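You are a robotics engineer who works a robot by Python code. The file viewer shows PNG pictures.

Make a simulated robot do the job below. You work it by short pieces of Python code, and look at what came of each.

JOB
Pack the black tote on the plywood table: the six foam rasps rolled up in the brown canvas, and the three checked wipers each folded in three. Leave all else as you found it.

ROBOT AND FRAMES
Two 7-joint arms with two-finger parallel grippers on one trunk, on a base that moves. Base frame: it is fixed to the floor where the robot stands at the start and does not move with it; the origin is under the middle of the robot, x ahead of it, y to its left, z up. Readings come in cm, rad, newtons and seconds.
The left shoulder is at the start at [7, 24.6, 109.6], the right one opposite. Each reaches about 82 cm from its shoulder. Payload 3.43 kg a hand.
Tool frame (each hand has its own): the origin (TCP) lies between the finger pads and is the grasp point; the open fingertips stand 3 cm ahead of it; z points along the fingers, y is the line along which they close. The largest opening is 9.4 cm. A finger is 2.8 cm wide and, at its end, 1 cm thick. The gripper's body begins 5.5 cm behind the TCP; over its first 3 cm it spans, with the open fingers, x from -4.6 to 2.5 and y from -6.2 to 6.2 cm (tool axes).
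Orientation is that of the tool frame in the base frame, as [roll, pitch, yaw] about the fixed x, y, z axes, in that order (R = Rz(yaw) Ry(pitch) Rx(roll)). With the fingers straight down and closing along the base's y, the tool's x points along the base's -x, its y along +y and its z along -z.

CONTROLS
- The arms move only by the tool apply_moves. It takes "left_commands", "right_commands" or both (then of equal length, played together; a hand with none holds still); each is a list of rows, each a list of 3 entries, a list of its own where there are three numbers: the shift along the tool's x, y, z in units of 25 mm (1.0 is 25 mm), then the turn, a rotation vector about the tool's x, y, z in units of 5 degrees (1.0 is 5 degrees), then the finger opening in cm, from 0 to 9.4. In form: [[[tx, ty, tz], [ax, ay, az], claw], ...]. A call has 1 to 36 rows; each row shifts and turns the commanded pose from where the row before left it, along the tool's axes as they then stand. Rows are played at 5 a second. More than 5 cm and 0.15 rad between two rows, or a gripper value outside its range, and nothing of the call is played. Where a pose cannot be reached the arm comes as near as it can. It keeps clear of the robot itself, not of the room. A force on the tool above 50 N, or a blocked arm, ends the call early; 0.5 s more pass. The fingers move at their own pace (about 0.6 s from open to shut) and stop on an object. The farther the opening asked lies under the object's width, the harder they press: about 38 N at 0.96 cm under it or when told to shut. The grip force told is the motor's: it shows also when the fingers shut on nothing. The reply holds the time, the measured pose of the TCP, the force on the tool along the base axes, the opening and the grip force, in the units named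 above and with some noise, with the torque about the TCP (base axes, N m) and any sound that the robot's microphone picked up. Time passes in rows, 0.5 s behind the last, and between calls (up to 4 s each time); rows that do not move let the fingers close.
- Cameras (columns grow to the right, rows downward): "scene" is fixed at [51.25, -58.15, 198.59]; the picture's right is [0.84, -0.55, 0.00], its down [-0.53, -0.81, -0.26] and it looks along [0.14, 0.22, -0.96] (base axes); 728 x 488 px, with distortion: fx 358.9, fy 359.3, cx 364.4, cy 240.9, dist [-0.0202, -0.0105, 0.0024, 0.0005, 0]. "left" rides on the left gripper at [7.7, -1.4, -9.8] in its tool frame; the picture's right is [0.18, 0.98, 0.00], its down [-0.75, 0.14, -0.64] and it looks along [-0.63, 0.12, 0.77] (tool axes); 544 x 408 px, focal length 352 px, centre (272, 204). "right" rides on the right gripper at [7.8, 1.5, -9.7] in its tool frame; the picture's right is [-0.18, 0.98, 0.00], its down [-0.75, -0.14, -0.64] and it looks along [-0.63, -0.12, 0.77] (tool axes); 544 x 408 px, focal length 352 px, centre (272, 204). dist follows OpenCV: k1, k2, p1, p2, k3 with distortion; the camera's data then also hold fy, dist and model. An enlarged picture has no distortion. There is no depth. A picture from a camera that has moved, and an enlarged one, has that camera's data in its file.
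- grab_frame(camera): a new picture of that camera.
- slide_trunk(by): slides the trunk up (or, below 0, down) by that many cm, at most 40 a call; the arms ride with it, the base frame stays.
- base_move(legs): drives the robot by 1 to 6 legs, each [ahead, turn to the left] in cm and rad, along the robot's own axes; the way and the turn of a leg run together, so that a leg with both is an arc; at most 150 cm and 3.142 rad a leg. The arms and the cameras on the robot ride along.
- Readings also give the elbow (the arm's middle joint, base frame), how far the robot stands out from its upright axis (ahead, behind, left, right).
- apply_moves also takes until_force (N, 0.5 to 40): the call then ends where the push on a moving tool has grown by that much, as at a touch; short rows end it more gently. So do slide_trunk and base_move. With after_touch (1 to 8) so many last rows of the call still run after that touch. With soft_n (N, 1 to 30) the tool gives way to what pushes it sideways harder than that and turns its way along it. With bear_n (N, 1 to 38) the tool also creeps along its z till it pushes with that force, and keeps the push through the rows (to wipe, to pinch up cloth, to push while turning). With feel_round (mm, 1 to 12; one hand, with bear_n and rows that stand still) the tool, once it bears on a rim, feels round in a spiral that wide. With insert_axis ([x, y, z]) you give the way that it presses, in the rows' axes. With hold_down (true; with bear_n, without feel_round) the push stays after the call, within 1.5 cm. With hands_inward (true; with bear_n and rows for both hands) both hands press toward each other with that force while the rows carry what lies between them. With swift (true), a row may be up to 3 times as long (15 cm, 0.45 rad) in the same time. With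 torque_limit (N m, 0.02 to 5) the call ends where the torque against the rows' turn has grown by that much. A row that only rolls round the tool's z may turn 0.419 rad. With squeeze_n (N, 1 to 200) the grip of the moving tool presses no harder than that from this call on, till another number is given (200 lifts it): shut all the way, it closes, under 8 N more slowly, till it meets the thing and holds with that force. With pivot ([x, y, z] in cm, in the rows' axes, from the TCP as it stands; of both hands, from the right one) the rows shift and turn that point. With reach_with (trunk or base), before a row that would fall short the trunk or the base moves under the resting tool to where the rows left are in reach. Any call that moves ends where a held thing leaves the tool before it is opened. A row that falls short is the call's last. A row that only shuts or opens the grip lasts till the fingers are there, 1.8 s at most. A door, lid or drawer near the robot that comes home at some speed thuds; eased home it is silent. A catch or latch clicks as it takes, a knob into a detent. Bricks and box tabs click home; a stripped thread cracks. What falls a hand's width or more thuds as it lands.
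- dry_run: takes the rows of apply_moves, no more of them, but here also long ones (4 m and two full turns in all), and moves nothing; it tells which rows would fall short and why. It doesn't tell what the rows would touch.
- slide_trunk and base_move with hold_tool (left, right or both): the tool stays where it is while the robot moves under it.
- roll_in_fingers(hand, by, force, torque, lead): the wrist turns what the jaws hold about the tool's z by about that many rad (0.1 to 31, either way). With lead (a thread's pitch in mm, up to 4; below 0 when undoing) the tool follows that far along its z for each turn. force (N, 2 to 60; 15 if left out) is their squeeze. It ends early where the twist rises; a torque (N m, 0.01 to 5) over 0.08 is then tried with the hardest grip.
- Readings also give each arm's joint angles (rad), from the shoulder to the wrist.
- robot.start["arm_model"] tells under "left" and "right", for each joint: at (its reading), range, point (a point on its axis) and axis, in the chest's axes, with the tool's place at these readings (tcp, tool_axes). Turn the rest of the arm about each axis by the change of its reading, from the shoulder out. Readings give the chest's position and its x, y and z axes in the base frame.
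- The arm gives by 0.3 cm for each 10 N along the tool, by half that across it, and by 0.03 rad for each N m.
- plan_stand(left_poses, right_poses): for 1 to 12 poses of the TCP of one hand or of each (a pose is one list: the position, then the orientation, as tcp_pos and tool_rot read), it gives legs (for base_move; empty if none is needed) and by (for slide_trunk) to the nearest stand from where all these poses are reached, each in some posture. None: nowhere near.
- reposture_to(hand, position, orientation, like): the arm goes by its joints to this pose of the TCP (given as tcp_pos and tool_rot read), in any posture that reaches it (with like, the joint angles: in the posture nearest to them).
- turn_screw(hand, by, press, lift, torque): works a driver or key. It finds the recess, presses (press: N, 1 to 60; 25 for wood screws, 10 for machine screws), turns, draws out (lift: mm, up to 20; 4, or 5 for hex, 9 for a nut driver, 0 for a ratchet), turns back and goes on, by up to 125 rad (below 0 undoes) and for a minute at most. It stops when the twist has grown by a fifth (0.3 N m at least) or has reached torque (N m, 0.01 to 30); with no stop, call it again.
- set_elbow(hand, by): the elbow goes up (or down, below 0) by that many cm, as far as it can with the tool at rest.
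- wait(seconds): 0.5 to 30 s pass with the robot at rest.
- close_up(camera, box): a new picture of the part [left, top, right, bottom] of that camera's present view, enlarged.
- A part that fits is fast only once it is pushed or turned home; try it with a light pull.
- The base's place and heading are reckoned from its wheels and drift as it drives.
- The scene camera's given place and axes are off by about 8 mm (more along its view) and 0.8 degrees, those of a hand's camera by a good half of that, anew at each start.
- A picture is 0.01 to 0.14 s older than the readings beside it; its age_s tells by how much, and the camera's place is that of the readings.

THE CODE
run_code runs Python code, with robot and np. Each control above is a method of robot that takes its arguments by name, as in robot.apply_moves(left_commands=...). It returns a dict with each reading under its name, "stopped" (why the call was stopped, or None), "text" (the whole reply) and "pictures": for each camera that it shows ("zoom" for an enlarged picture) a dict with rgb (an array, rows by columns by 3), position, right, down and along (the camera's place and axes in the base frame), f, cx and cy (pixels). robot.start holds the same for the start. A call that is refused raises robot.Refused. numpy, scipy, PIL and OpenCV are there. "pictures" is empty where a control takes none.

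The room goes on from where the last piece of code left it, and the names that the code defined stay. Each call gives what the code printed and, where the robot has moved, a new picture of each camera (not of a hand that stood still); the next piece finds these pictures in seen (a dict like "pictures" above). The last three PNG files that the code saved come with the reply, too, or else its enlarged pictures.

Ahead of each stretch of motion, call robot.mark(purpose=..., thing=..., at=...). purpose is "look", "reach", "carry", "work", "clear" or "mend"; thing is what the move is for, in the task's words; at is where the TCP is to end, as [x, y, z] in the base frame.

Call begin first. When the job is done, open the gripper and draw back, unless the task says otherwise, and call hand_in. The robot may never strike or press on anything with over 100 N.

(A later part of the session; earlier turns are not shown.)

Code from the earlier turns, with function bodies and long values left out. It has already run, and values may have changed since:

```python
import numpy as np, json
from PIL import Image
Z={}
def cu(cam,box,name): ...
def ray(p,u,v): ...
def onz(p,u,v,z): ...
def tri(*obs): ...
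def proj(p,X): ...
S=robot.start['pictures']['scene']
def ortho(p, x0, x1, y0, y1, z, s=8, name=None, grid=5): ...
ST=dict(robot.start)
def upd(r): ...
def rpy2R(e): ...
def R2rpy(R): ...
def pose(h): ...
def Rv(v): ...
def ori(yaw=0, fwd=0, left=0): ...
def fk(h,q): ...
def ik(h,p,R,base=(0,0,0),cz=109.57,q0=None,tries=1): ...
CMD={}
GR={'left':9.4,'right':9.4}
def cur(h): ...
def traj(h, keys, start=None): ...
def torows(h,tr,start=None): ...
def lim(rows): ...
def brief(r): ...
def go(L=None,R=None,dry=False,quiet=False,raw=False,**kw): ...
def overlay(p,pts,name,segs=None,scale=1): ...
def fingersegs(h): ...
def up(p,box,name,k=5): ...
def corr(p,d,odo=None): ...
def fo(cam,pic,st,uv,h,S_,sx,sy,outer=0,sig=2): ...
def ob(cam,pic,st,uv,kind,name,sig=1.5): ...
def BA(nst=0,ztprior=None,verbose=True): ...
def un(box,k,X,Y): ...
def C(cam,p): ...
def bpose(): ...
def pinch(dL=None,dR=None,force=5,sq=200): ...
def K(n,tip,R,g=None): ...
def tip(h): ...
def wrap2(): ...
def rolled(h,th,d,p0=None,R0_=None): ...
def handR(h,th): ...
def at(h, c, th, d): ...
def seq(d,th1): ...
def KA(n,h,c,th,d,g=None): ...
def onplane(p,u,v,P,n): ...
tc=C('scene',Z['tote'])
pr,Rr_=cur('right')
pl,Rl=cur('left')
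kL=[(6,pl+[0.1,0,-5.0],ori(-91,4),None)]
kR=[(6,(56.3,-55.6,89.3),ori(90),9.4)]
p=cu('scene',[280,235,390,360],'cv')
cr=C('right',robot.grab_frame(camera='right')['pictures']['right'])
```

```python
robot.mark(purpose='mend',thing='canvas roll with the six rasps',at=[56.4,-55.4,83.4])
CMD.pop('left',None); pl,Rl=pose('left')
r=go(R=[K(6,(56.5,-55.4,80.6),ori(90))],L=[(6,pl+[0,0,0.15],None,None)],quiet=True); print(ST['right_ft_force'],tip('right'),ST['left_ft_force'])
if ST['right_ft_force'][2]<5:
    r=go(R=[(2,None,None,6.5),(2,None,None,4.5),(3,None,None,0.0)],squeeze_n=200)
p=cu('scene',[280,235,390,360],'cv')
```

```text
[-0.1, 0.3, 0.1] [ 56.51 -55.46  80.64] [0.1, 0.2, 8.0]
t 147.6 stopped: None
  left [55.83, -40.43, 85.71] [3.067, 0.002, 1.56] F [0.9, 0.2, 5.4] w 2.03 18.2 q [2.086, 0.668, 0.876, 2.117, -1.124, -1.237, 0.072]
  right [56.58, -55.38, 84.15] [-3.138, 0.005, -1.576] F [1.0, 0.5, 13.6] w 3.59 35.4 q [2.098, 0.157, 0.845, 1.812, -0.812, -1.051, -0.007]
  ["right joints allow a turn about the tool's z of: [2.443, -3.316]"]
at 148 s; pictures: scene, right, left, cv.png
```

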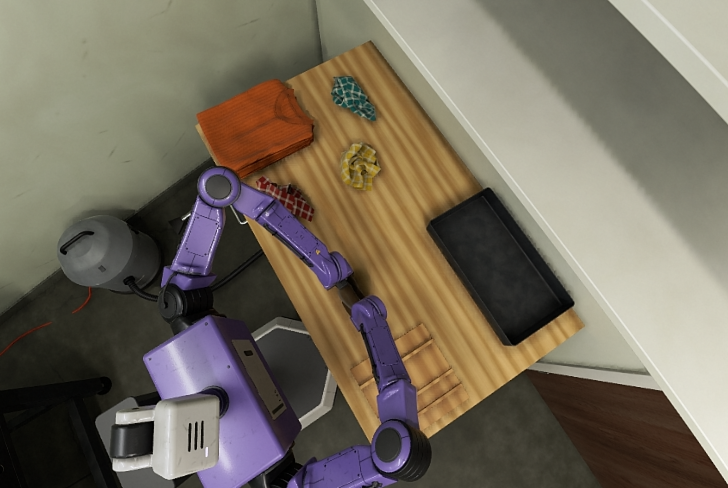

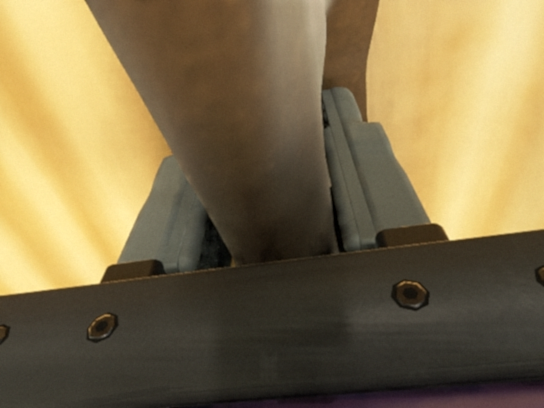

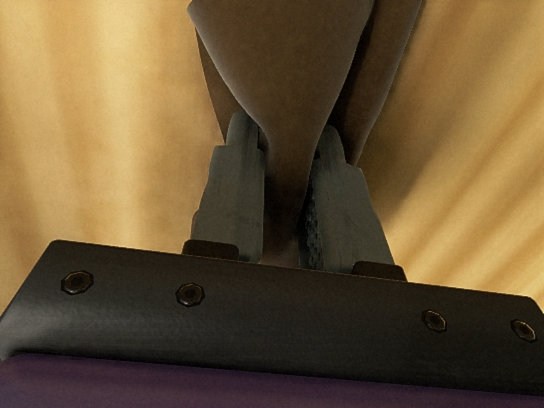

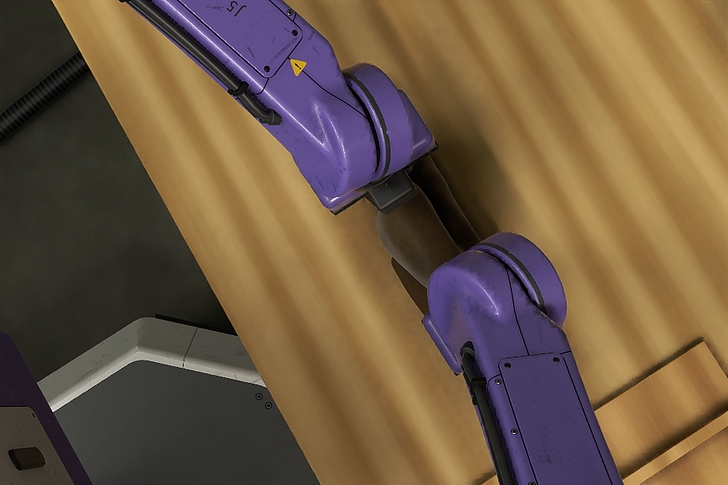

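```python
CMD.clear(); pl,Rl=pose('left'); pr,Rr_=pose('right')
robot.mark(purpose='carry',thing='canvas roll with the six rasps',at=list(map(float,pr+[0,0,3.5])))
r=go(L=[(10,pl+[0,0,2.0],None,0.0)],R=[(10,pr+[0,0,3.5],None,0.0)],squeeze_n=200)
print(ST['left_wrist_torque'],ST['right_wrist_torque'])
p=cu('scene',[280,235,390,360],'cv')
```

```text
t 150.1 stopped: None
  left [55.92, -40.42, 87.41] [3.077, 0.003, 1.557] F [-0.3, -0.2, 0.1] w 1.07 33.9 q [2.129, 0.681, 0.888, 2.122, -1.056, -1.269, 0.051]
  right [56.62, -55.44, 86.97] [-3.138, -0.009, -1.581] F [0.6, -0.1, -5.8] w 2.71 37.5 q [2.166, 0.169, 0.867, 1.827, -0.735, -1.112, -0.007]
  ["left joints allow a turn about the tool's z of: [3.316, -4.363]", "right joints allow a turn about the tool's z of: [2.443, -3.491]"]
[-0.07, 0.09, 0.2] [-0.19, -0.04, -0.32]
at 150 s; pictures: scene, right, left, cv.png
```

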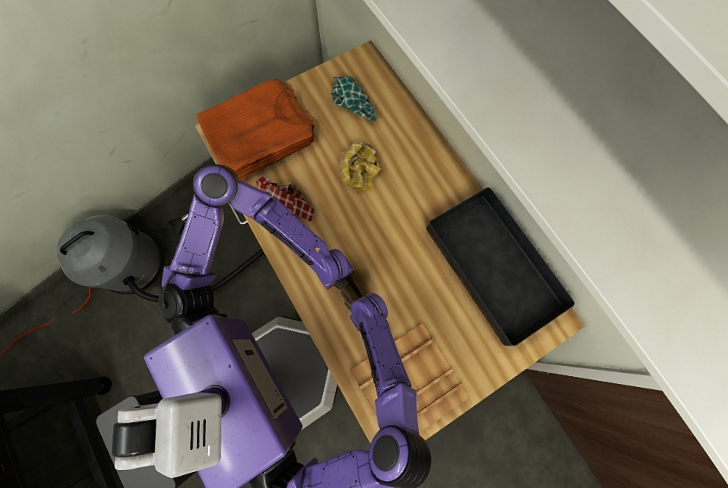

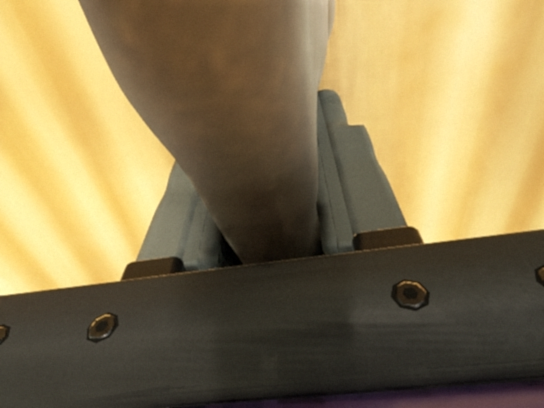

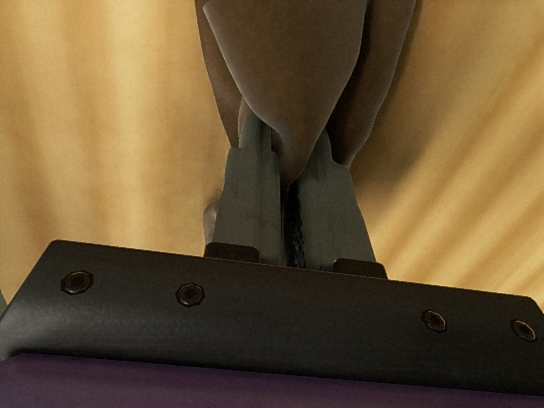

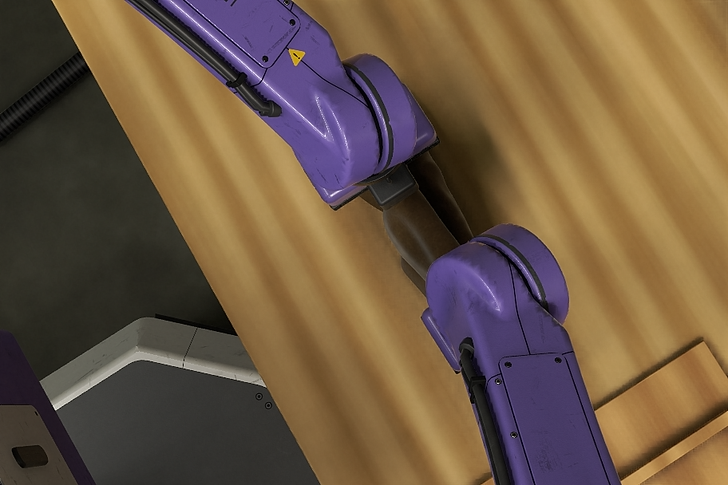

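```python
pl,Rl=cur('left'); pr,Rr_=cur('right')
r=go(L=[(8,pl+[1,-1,4.0],None,0.0)],R=[(8,pr+[1,-1,3.0],None,0.0)])
print(ST['left_wrist_torque'],ST['right_wrist_torque'])
p=cu('scene',[280,235,390,360],'cv')
```

```text
t 152.5 stopped: None
  left [56.89, -41.46, 91.35] [3.072, 0.002, 1.555] F [0.1, 1.0, -1.5] w 1.04 33.2 q [2.201, 0.654, 0.932, 2.082, -0.916, -1.34, 0.028]
  right [57.62, -56.41, 90.08] [-3.14, -0.003, -1.578] F [0.4, -1.0, -3.8] w 2.66 35.6 q [2.204, 0.23, 0.902, 1.82, -0.672, -1.203, -0.037]
  ["left joints allow a turn about the tool's z of: [3.316, -4.189]", "right joints allow a turn about the tool's z of: [2.793, -3.84]"]
[0.12, 0.1, 0.23] [-0.11, 0.01, -0.27]
at 152 s; pictures: scene, right, left, cv.png
```

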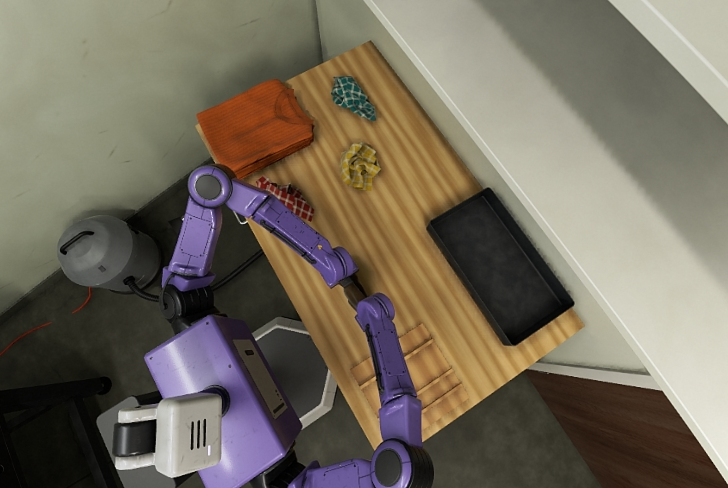

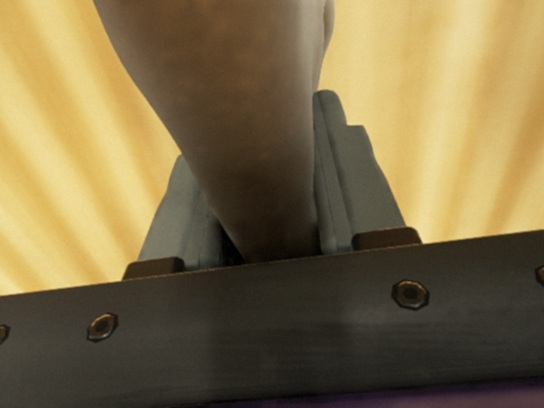

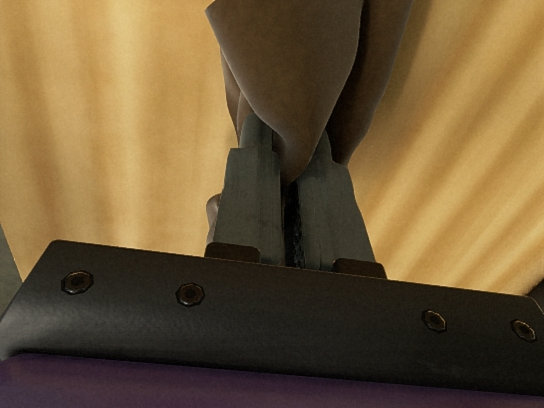

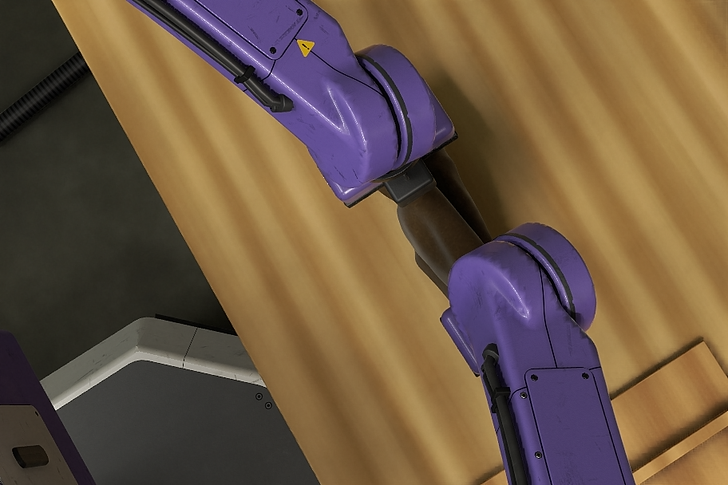

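```python
pl,Rl=cur('left'); pr,Rr_=cur('right'); mid=(pl+pr)/2
def rigid(dz_yaw,newmid):
    Q=Rv([0,0,np.radians(dz_yaw)]); m=np.array(newmid,float)
    return (m+Q@(pl-mid),Q@Rl),(m+Q@(pr-mid),Q@Rr_)
a1,b1=rigid(-1,(62,-53,98.5)); a2,b2=rigid(-3,(72,-61.3,102.5))
kL=[(7,*a1,None),(8,*a2,None)]; kR=[(7,*b1,None),(8,*b2,None)]
go(L=kL,R=kR,dry=True)
robot.mark(purpose='carry',thing='canvas roll with the six rasps',at=[99,-69,102])
r=go(L=kL,R=kR)
if not r['stopped'] and ST['left_gripper_force']>25 and ST['right_gripper_force']>25:
    r=upd(robot.base_move(legs=[[27,-0.012]])); CMD.clear(); brief(r); print(ST['robot x, y, heading'],ST['chest position'])
p=cu('scene',[410,175,590,355],'tt')
```

```text
{'left_commands': array([2.15, 0.  ]), 'right_commands': array([2.09, 0.  ])} 15 every row is in reach
t 156.0 stopped: None
  left [72.12, -53.96, 102.59] [3.079, 0.002, 1.504] F [0.5, 2.5, -0.1] w 1.04 32.9 q [2.054, 0.065, 1.133, 1.045, -0.459, -1.751, -0.23]
  right [72.17, -68.79, 101.38] [3.14, 0.0, -1.618] F [-0.2, -2.5, -3.8] w 2.63 33.9 q [2.185, 0.37, 0.902, 1.276, -0.389, -1.677, -0.38]
  ["left joints allow a turn about the tool's z of: [3.491, -3.665]", "right joints allow a turn about the tool's z of: [4.014, -3.491]"]
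t 165.7 stopped: None
  left [99.28, -55.27, 102.58] [3.068, 0.0, 1.494] F [1.7, 0.4, -0.3] w 1.03 32.6 q [2.059, 0.066, 1.131, 1.058, -0.469, -1.74, -0.227]
  right [99.18, -70.01, 101.41] [-3.14, -0.002, -1.63] F [-1.1, -0.5, -4.1] w 2.56 30.9 q [2.189, 0.37, 0.901, 1.281, -0.393, -1.674, -0.377]
[40.7, -54.13, -0.024] [40.89, -53.97, 109.79]
at 166 s; pictures: scene, right, left, tt.png
```

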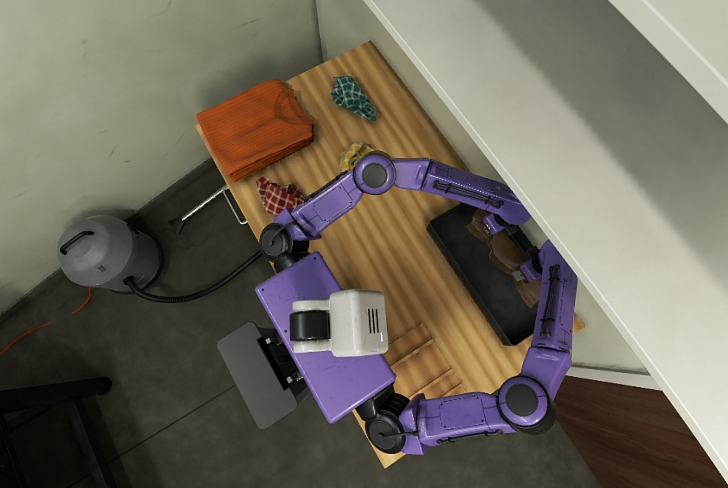

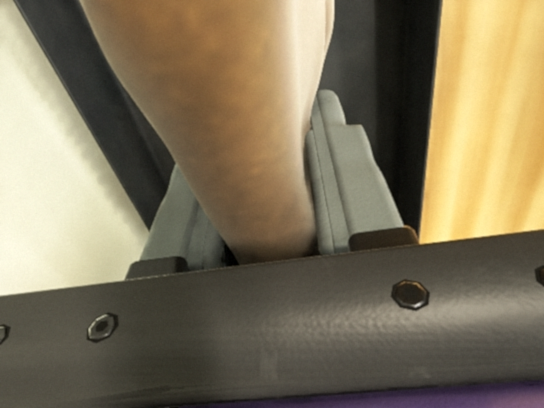

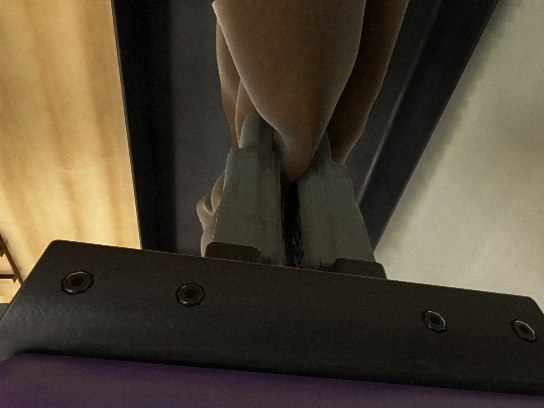

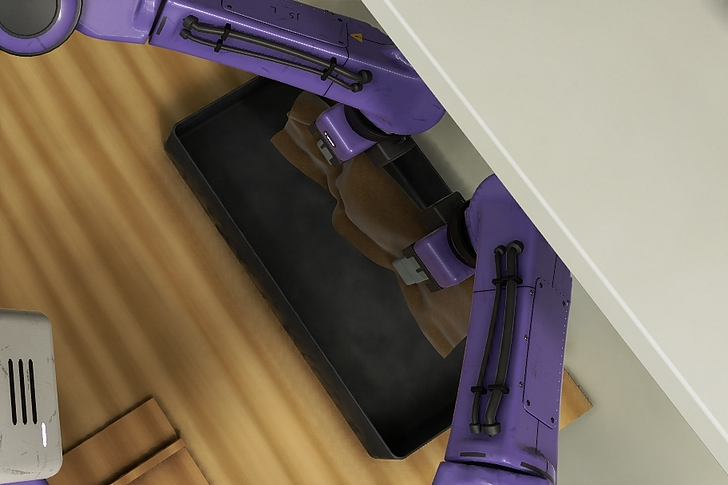

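```python
cl,cr=C('left',seen['left']),C('right',seen['right'])
for z in (88,89,90):
    print(z,'near',[onz(cl,*q,z)[:2] for q in[(113,0),(142,245)]],[onz(cr,*q,z)[:2] for q in[(441,0),(420,238)]])
    print(z,'far',[onz(cl,*q,z)[:2] for q in[(500,0),(377,245)]],[onz(cr,*q,z)[:2] for q in[(12,0),(150,228)]])
Sc=C('scene',S)
for q in[(365,0),(520,197),(660,395),(375,0),(526,192),(610,0),(728,128),(625,0)]:
    o,d=ray(Sc,*q); print(q,d/-d[2])
cu('scene',[455,195,555,320],'a')
cu('scene',[300,0,728,300],'b')
```

```text
88 near [array([ 90.19, -52.82]), array([ 89.22, -74.08])] [array([ 89.52, -70.39]), array([ 90.3 , -51.03])]
88 far [array([113.97, -50.49]), array([113.03, -73.25])] [array([112.96, -76.25]), array([113.56, -58.08])]
89 near [array([ 90.49, -52.6 ]), array([ 89.56, -72.99])] [array([ 89.88, -70.66]), array([ 90.63, -52.16])]
89 far [array([113.28, -50.37]), array([112.38, -72.19])] [array([112.29, -76.26]), array([112.86, -58.9 ])]
90 near [array([ 90.78, -52.38]), array([ 89.9 , -71.89])] [array([ 90.25, -70.93]), array([ 90.96, -53.29])]
90 far [array([112.6 , -50.24]), array([111.74, -71.13])] [array([111.61, -76.26]), array([112.15, -59.71])]
(365, 0) [ 0.66  0.97 -1.  ]
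(520, 197) [ 0.63  0.07 -1.  ]
(660, 395) [ 0.59 -0.57 -1.  ]
(375, 0) [ 0.69  0.95 -1.  ]
(526, 192) [ 0.66  0.08 -1.  ]
(610, 0) [ 1.45  0.49 -1.  ]
(728, 128) [ 1.41 -0.12 -1.  ]
(625, 0) [ 1.5   0.46 -1.  ]
at 170 s; pictures: a.png, b.png
```

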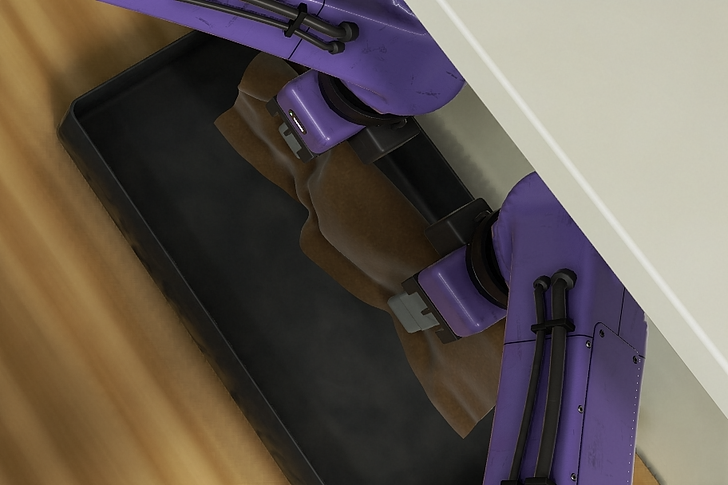

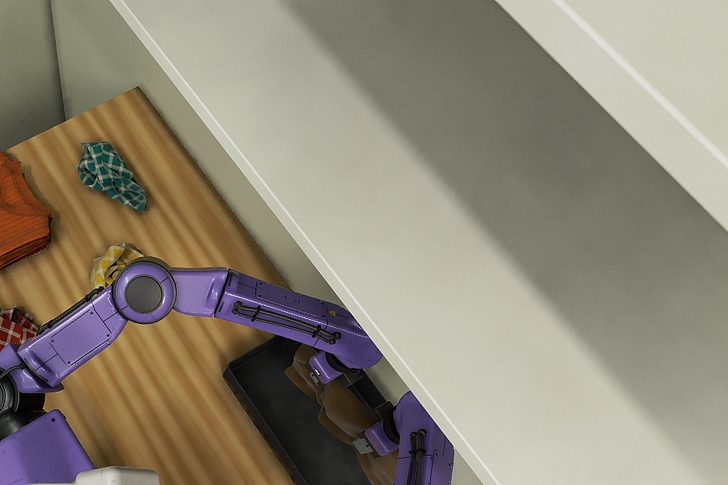

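```python
pl,Rl=cur('left'); pr,Rr_=cur('right')
ds=[(7,(0.5,0,-10.5)),(3,(-1.2,0.05,-12.8)),(3,(-3.2,0.15,-13.9))]
kL=[(n,pl+d,None,None) for n,d in ds]; kR=[(n,pr+d,None,None) for n,d in ds]
go(L=kL,R=kR,dry=True)
robot.mark(purpose='carry',thing='canvas roll with the six rasps',at=[95.7,-69.8,86])
r=go(L=kL,R=kR)
p=cu('scene',[425,185,565,345],'tt')
```

```text
{'left_commands': array([1.81, 0.  ]), 'right_commands': array([1.81, 0.  ])} 13 every row is in reach
t 177.8 stopped: None
  left [96.04, -55.11, 88.66] [3.07, 0.0, 1.491] F [0.1, -0.2, -0.8] w 1.02 32.9 q [1.934, 0.119, 1.005, 1.33, -0.742, -1.361, -0.209]
  right [95.84, -69.81, 87.58] [-3.134, -0.002, -1.632] F [1.0, 0.3, -3.7] w 2.54 30.3 q [2.056, 0.415, 0.796, 1.522, -0.689, -1.281, -0.379]
  ["left joints allow a turn about the tool's z of: [3.142, -3.491]", "right joints allow a turn about the tool's z of: [4.189, -2.967]"]
at 178 s; pictures: scene, right, left, tt.png
```

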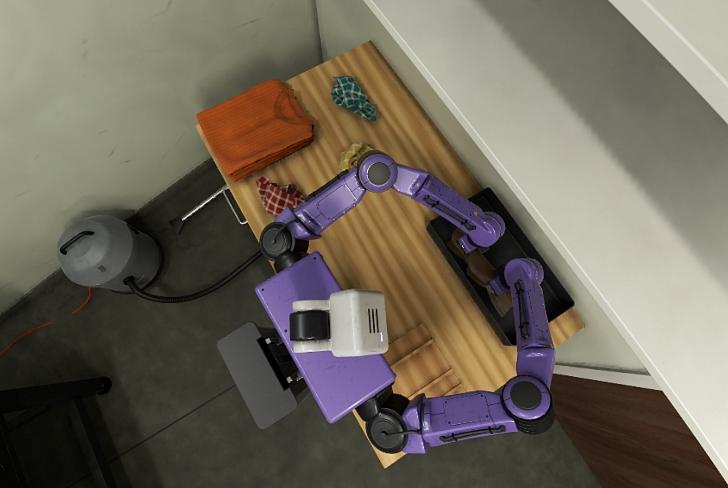

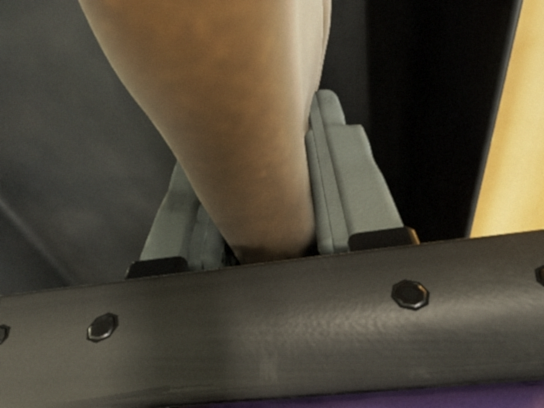

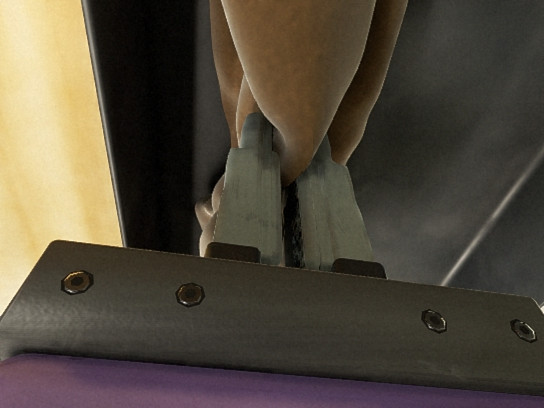

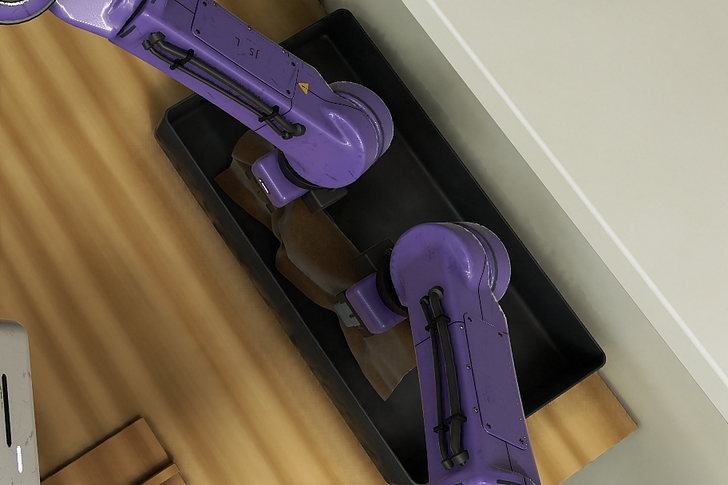

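```python
pl,Rl=cur('left'); pr,Rr_=cur('right')
kL=[(4,pl+(1.6,0,-1.0),None,None),(3,pl+(0.2,0.05,-1.6),None,None),(4,pl+(-1.5,0.1,-2.8),None,None)]
kR=[(4,pr+(1.6,0,-1.0),None,None),(3,pr+(0.2,0.05,-1.4),None,None),(4,pr+(-1.6,0.1,-2.3),None,None)]
r=go(L=kL,R=kR,until_force=10)
p=cu('scene',[425,185,565,345],'tt')
```

```text
t 182.3 stopped: stopped in row 11 (right hand): the force on the tool changed by as much as was asked; the commanded pose now lies on the row's line, as far along as the tool got
  left [95.47, -54.95, 86.71] [3.07, 0.002, 1.496] F [1.6, -1.3, 0.7] w 1.03 32.8 q [1.908, 0.126, 0.991, 1.356, -0.785, -1.319, -0.197]
  right [95.39, -69.68, 86.22] [-3.14, -0.005, -1.628] F [-0.3, 0.6, 0.8] w 2.51 37.8 q [2.032, 0.415, 0.798, 1.532, -0.719, -1.262, -0.368]
  ["left joints allow a turn about the tool's z of: [2.967, -3.491]", "right joints allow a turn about the tool's z of: [4.189, -2.967]", "stopped in row 11 (right hand): the force on the tool changed by as much as was asked; the commanded pose now lies on the row's line, as far along as the tool got"]
at 182 s; pictures: scene, right, left, tt.png
```

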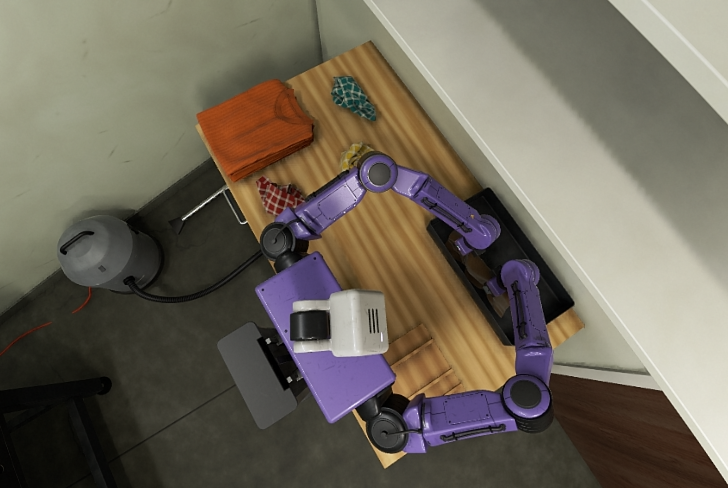

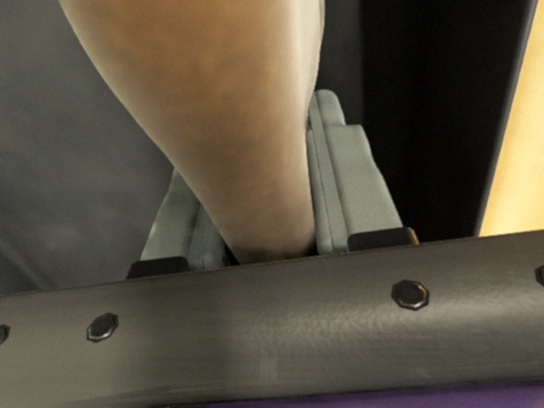

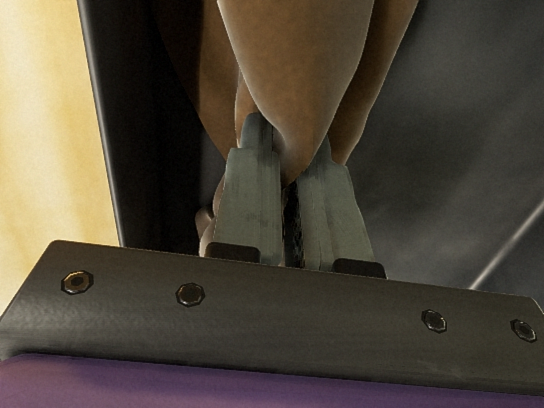

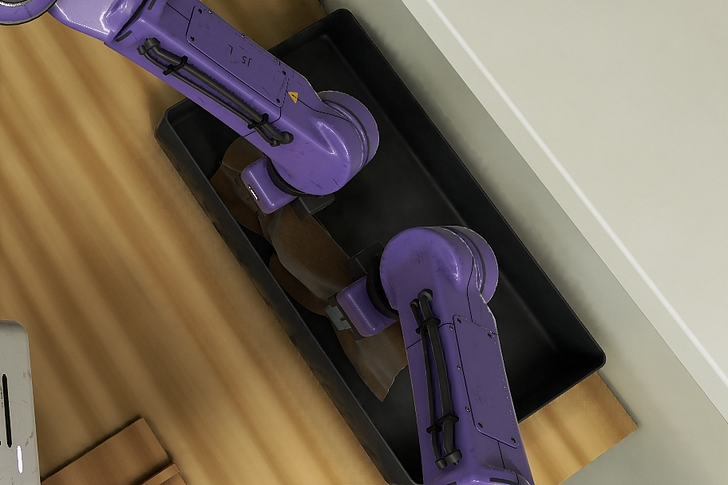

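```python
pl,Rl=cur('left'); pr,Rr_=cur('right')
robot.mark(purpose='clear',thing='canvas roll',at=[94,-71,98])
kL=[(1,None,None,2.0),(1,None,None,3.2),(2,None,None,4.4),(4,pl+(0,0,6),None,None),(5,pl+(-1.5,6,12),ori(-93),None)]
kR=[(1,None,None,3.3),(1,None,None,4.3),(2,None,None,5.4),(4,pr+(0,0,6.5),None,None),(5,pr+(-1.5,-3,12.5),ori(87),None)]
r=go(L=kL,R=kR)
p=cu('scene',[425,185,565,345],'tt')
```

```text
t 192.7 stopped: None
  left [93.99, -49.02, 98.58] [3.138, -0.002, 1.517] F [0.4, -0.9, 0.2] w 4.45 0.1 q [2.133, 0.326, 1.051, 1.484, -0.527, -1.6, -0.178]
  right [93.91, -72.72, 98.45] [3.138, 0.002, -1.628] F [0.6, 0.5, -0.6] w 5.38 0.1 q [2.292, 0.538, 0.819, 1.606, -0.503, -1.524, -0.356]
  ["left joints allow a turn about the tool's z of: [3.665, -3.84]", "right joints allow a turn about the tool's z of: [4.189, -3.491]"]
at 193 s; pictures: scene, right, left, tt.png
```

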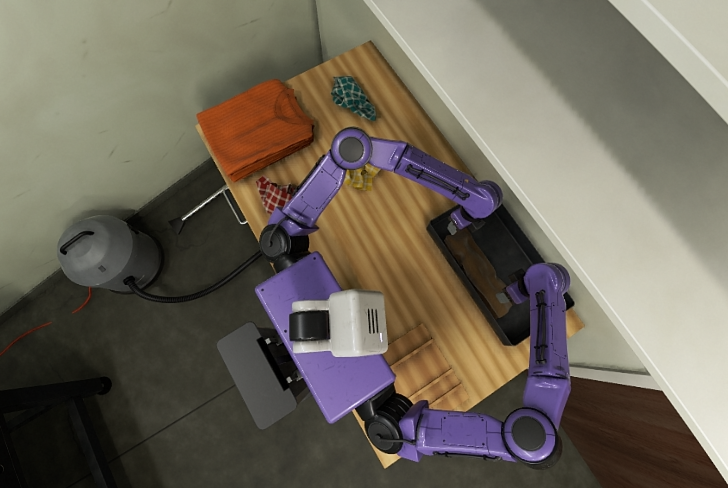

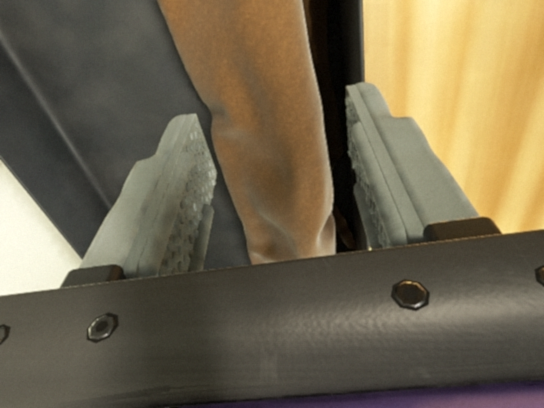

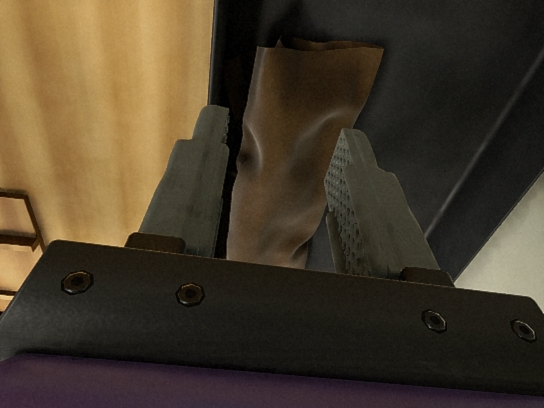

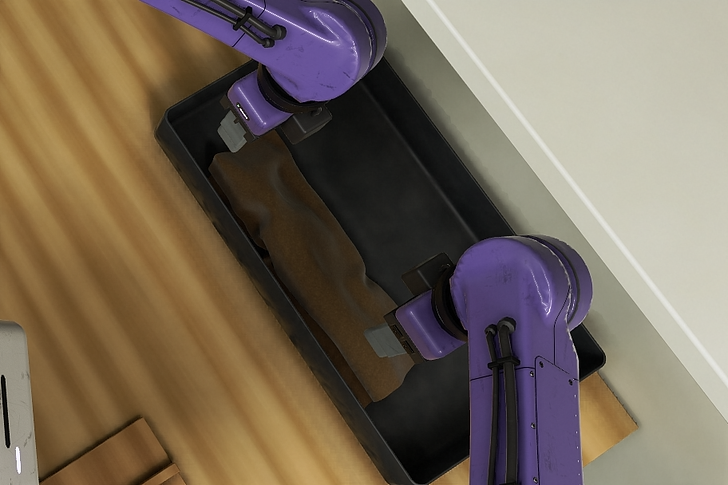

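```python
def bright(name,g=0.6):
    a=np.array(Image.open(name+'.png'))[...,:3]/255.; Image.fromarray((255*a**g).astype('uint8')).save(name+'.png')
p=cu('scene',[435,215,530,325],'a'); bright('a')
ortho(C('scene',p),85,105,-84,-42,82.5,s=22,name='a',grid=2); bright('a')
cu('left',[170,10,450,220],'b'); bright('b')
cu('right',[110,0,450,255],'c'); bright('c',.8)
```

```text
at 193 s; pictures: a.png, b.png, c.png
```

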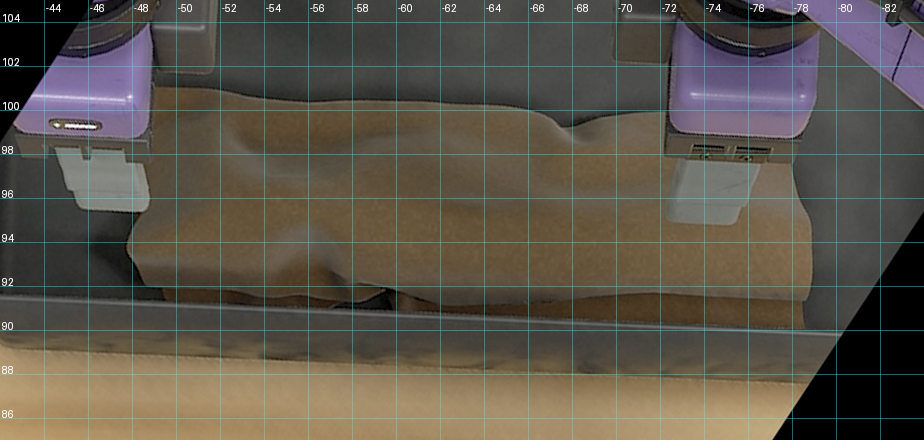

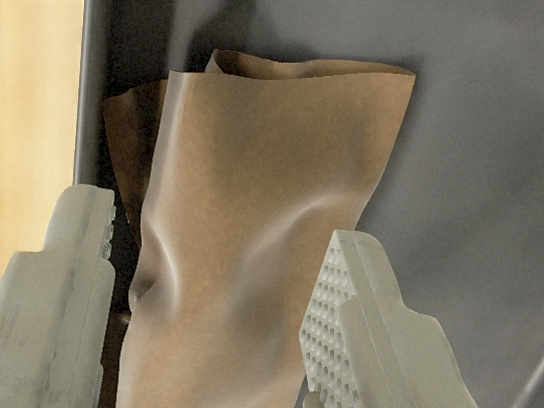

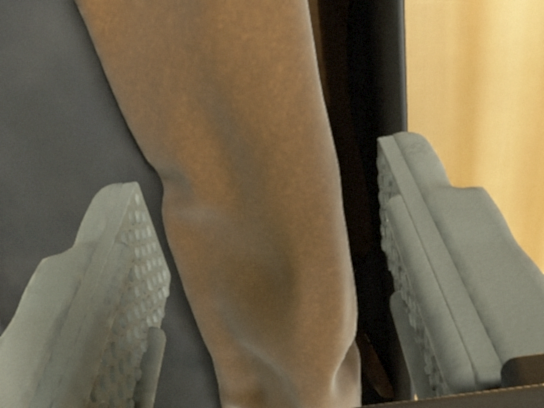

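```python
robot.mark(purpose='reach',thing='checked wipers',at=[96,-35.5,96])
r=go(L=[(6,(96,-35.5,96),ori(-93),3.0)])
cl=C('left',robot.grab_frame(camera='left')['pictures']['left'])
uv=proj(cl,np.array([97,-47.5,82])); print(uv)
cu('left',[uv[0]-100,uv[1]-75,uv[0]+100,uv[1]+75],'b'); bright('b')
```

```text
t 194.4 stopped: None
  left [96.06, -35.58, 95.86] [3.138, -0.002, 1.515] F [-0.1, -0.8, 0.8] w 3.05 0.1 q [2.128, 0.642, 0.962, 1.58, -0.653, -1.595, -0.379]
  right [93.9, -72.67, 98.44] [3.138, 0.0, -1.628] F [0.5, 0.3, -0.5] w 5.38 0.1 q [2.292, 0.538, 0.819, 1.606, -0.501, -1.524, -0.354]
  ["left joints allow a turn about the tool's z of: [3.316, -4.363]"]
[268.34 202.71]
at 194 s; pictures: scene, left, b.png
```

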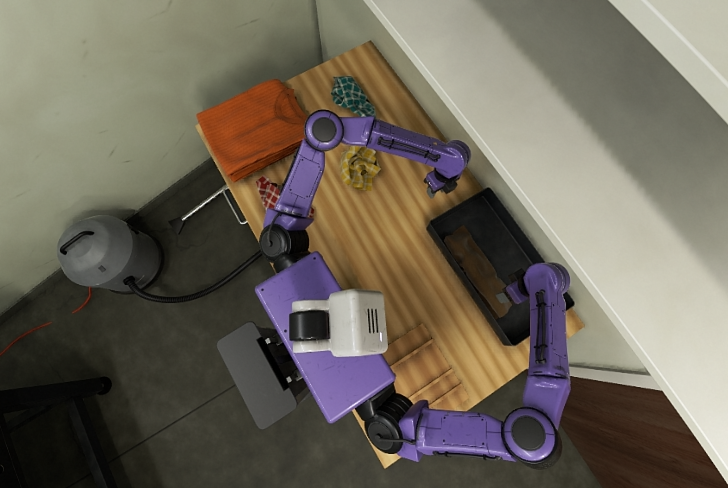

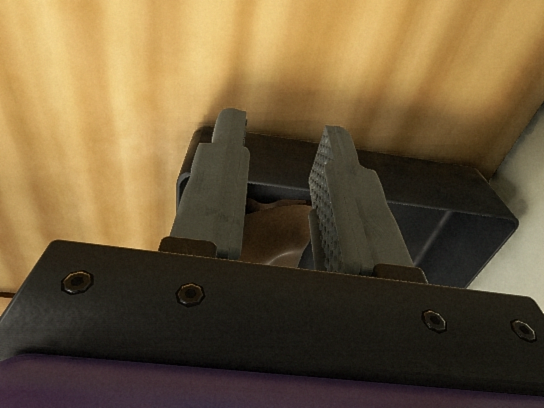

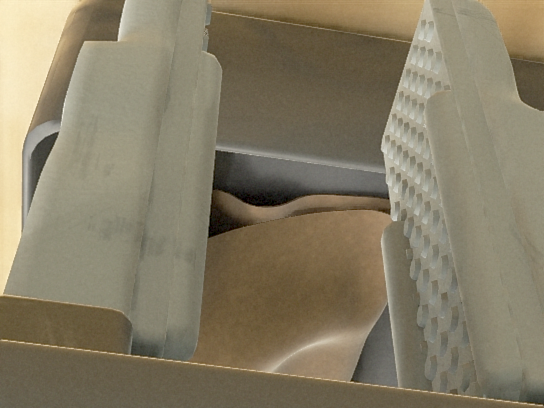

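```python
r=go(L=[(1,None,None,9.0)],quiet=True)
cu('left',[195,165,345,255],'b'); bright('b',.5)
p=cu('scene',[440,218,490,256],'a'); bright('a',.55)
p=cu('scene',[435,215,530,325],'c'); ortho(C('scene',p),85,105,-84,-42,82.5,s=22,name='c',grid=2); bright('c')
```

```text
at 196 s; pictures: scene, left, b.png, a.png, c.png
```

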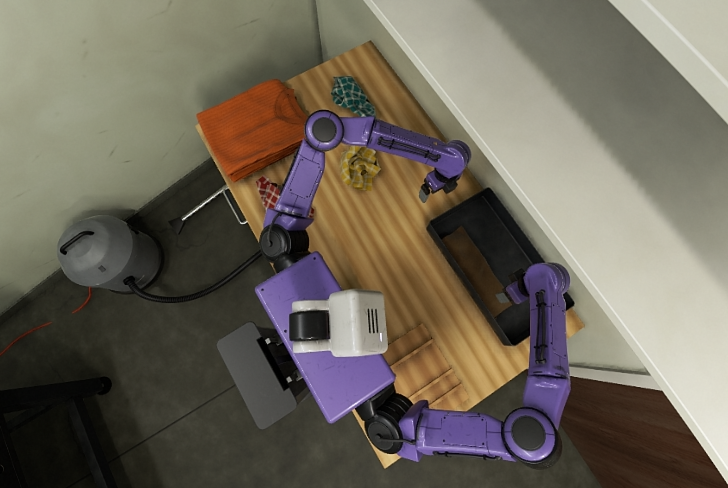

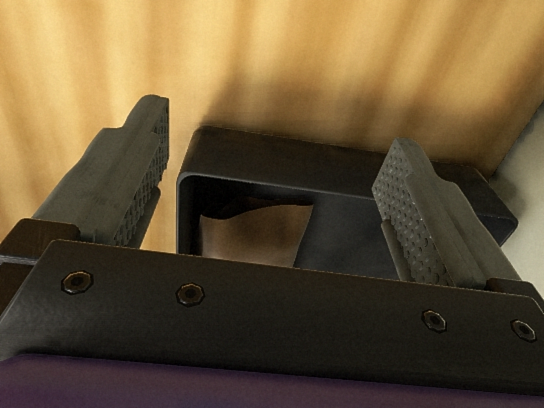

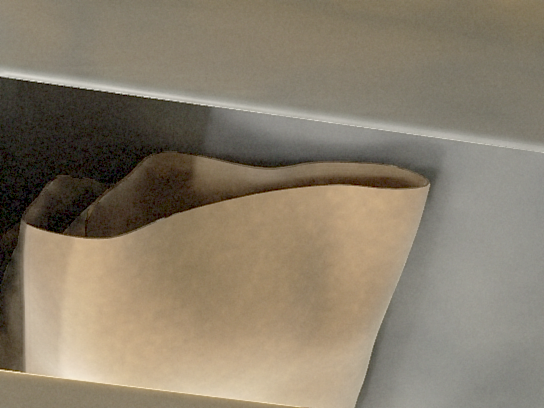

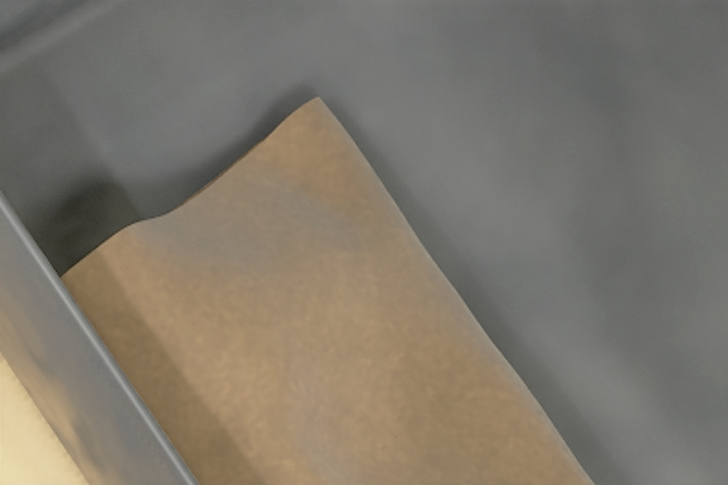

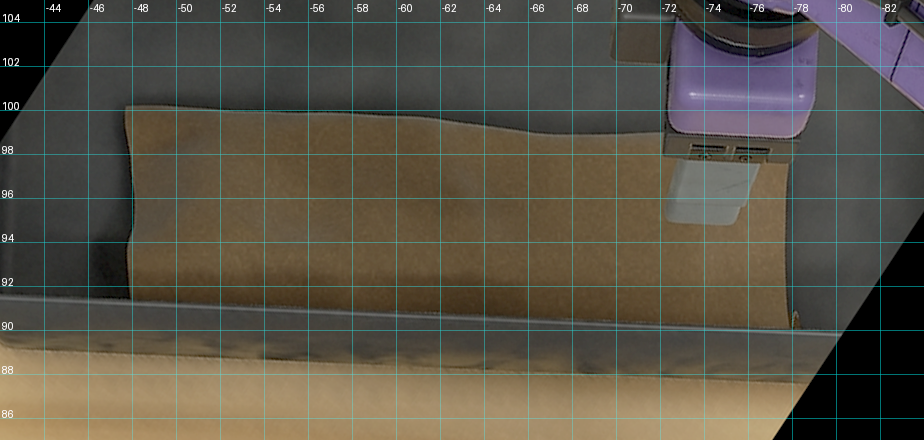

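```python
b=C('left',Z['b']); a=C('scene',Z['a'])
print('far corner',tri((b,430,185),(a,318,97)))
for n,q,z in [('inner near bottom',(160,153),80.7),('tail',(60,177),80.6),('tail2',(110,185),80.6),('top near',(22,222),84),('inner up',(65,232),83.5),('far',(430,185),81.5),('rim',(0,75),88),('rim',(544,152),88)]:
    print(n,onz(b,*q,z))
cr=C('right',robot.grab_frame(camera='right')['pictures']['right']); ortho(cr,85,105,-82,-58,82.5,s=26,name='a',grid=2); bright('a',.8)
p=cu('scene',[485,285,535,325],'c'); bright('c',.55)
```

```text
far corner (array([100.93, -47.68,  81.34]), [0.25, 0.25])
inner near bottom [ 94.42 -48.19  80.7 ]
tail [ 91.94 -49.39  80.6 ]
tail2 [ 93.22 -49.49  80.6 ]
top near [ 91.48 -47.95  84.  ]
inner up [ 92.41 -48.59  83.5 ]
far [101.14 -47.68  81.5 ]
rim [ 91.69 -40.96  88.  ]
rim [101.26 -41.38  88.  ]
at 196 s; pictures: a.png, c.png
```

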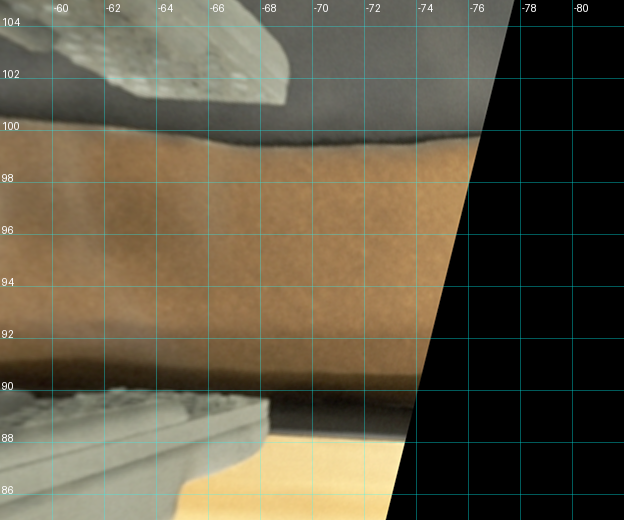

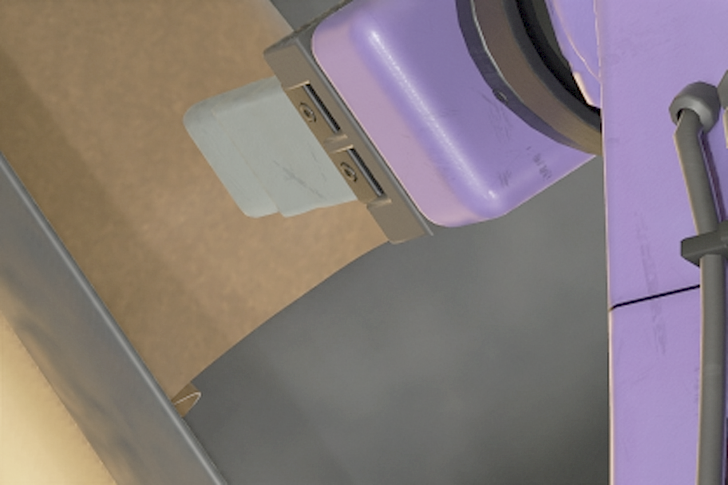

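```python
robot.mark(purpose='mend',thing='canvas roll, slack flap',at=[96.4,-76.2,83.5])
kL=[K(5,(97.4,-48.5,91.5),ori(-92.9),8.4),K(5,(97.45,-49.5,84.3),ori(-92.9))]
kR=[K(5,(96.3,-75.8,91.5),ori(87.1),8.2),K(5,(96.45,-76.1,84.3),ori(87.1))]
go(L=kL,R=kR,dry=True)
r=go(L=kL,R=kR)
```

```text
{'left_commands': array([3.48, 0.  ]), 'right_commands': array([1.77, 0.  ])} 10 every row is in reach
t 198.9 stopped: None
  left [97.42, -49.58, 87.18] [3.14, -0.002, 1.517] F [0.6, -0.1, 0.9] w 8.4 0.0 q [1.899, 0.225, 0.977, 1.316, -0.702, -1.403, -0.302]
  right [96.4, -76.14, 87.0] [3.138, 0.0, -1.628] F [-0.1, 0.5, -0.1] w 8.17 0.0 q [2.047, 0.555, 0.773, 1.518, -0.721, -1.309, -0.489]
  ["left joints allow a turn about the tool's z of: [2.967, -3.84]", "right joints allow a turn about the tool's z of: [4.363, -2.793]"]
at 199 s; pictures: scene, right, left
```

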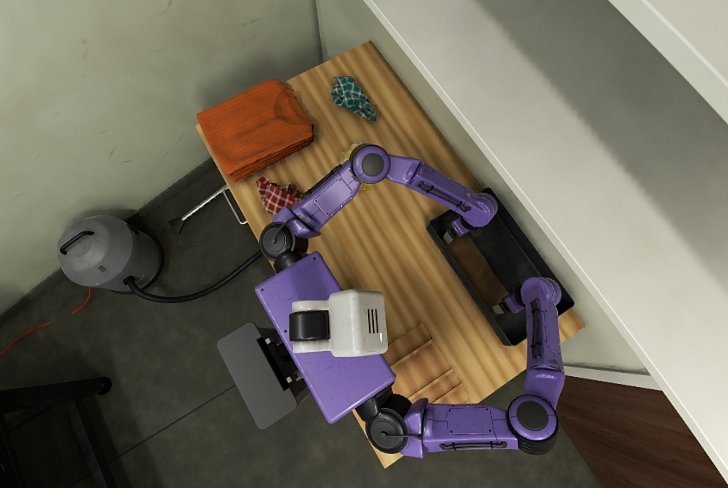

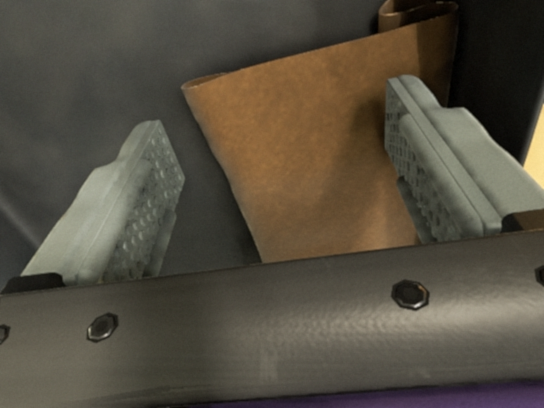

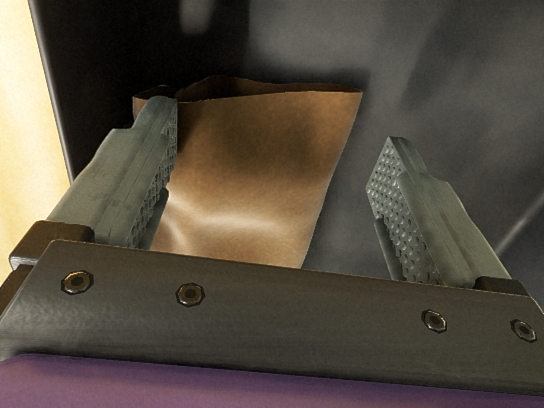

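```python
cu('right',[160,0,480,240],'a'); bright('a',.8)
cu('left',[110,50,390,260],'b'); bright('b',.55)
cr=C('right',seen['right']); cl=C('left',seen['left'])
for n,q,z in [('far',(183,86),81.5),('near top',(455,14),84),('near low',(385,5),81)]: print(n,onz(cr,*q,z))
for n,q,z in [('far',(362,92),81.5),('bump',(235,222),83),('near',(133,97),84)]: print(n,onz(cl,*q,z))
```

```text
far [100.01 -77.95  81.5 ]
near top [ 90.07 -78.84  84.  ]
near low [ 91.47 -78.87  81.  ]
far [100.94 -47.71  81.5 ]
bump [ 95.79 -55.1   83.  ]
near [ 91.49 -48.14  84.  ]
at 199 s; pictures: a.png, b.png
```

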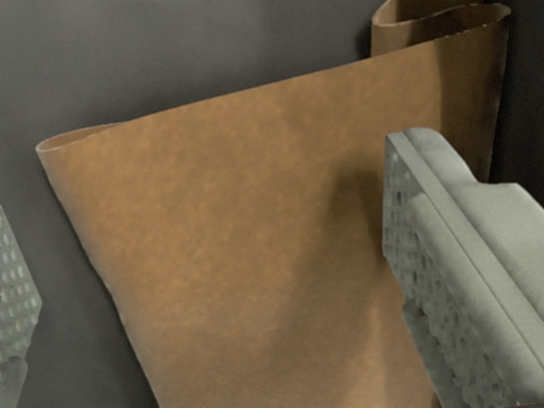

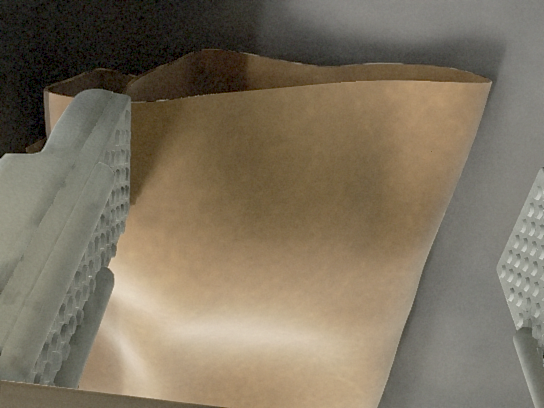

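```python
kL=[K(8,(97.45,-49.7,80.3),ori(-92.9))]
kR=[K(8,(96.45,-75.7,80.5),ori(87.1))]
r=go(L=kL,R=kR,until_force=5); print(tip('left'),tip('right'))
```

```text
t 200.8 stopped: stopped in row 6 (right hand): the force on the tool changed by as much as was asked; the commanded pose now lies on the row's line, as far along as the tool got
  left [97.43, -49.6, 85.1] [3.138, -0.004, 1.515] F [0.1, -0.4, 0.1] w 8.4 0.1 q [1.852, 0.22, 0.979, 1.304, -0.747, -1.375, -0.304]
  right [96.43, -75.91, 85.18] [3.135, 0.002, -1.628] F [0.4, 0.8, 1.2] w 8.17 0.1 q [2.012, 0.538, 0.763, 1.503, -0.738, -1.271, -0.501]
  ["left joints allow a turn about the tool's z of: [2.967, -4.014]", "right joints allow a turn about the tool's z of: [4.538, -2.793]", "stopped in row 6 (right hand): the force on the tool changed by as much as was asked; the commanded pose now lies on the row's line, as far along as the tool got"]
[ 97.44 -49.59  82.1 ] [ 96.41 -75.9   82.18]
at 201 s; pictures: scene, right, left
```

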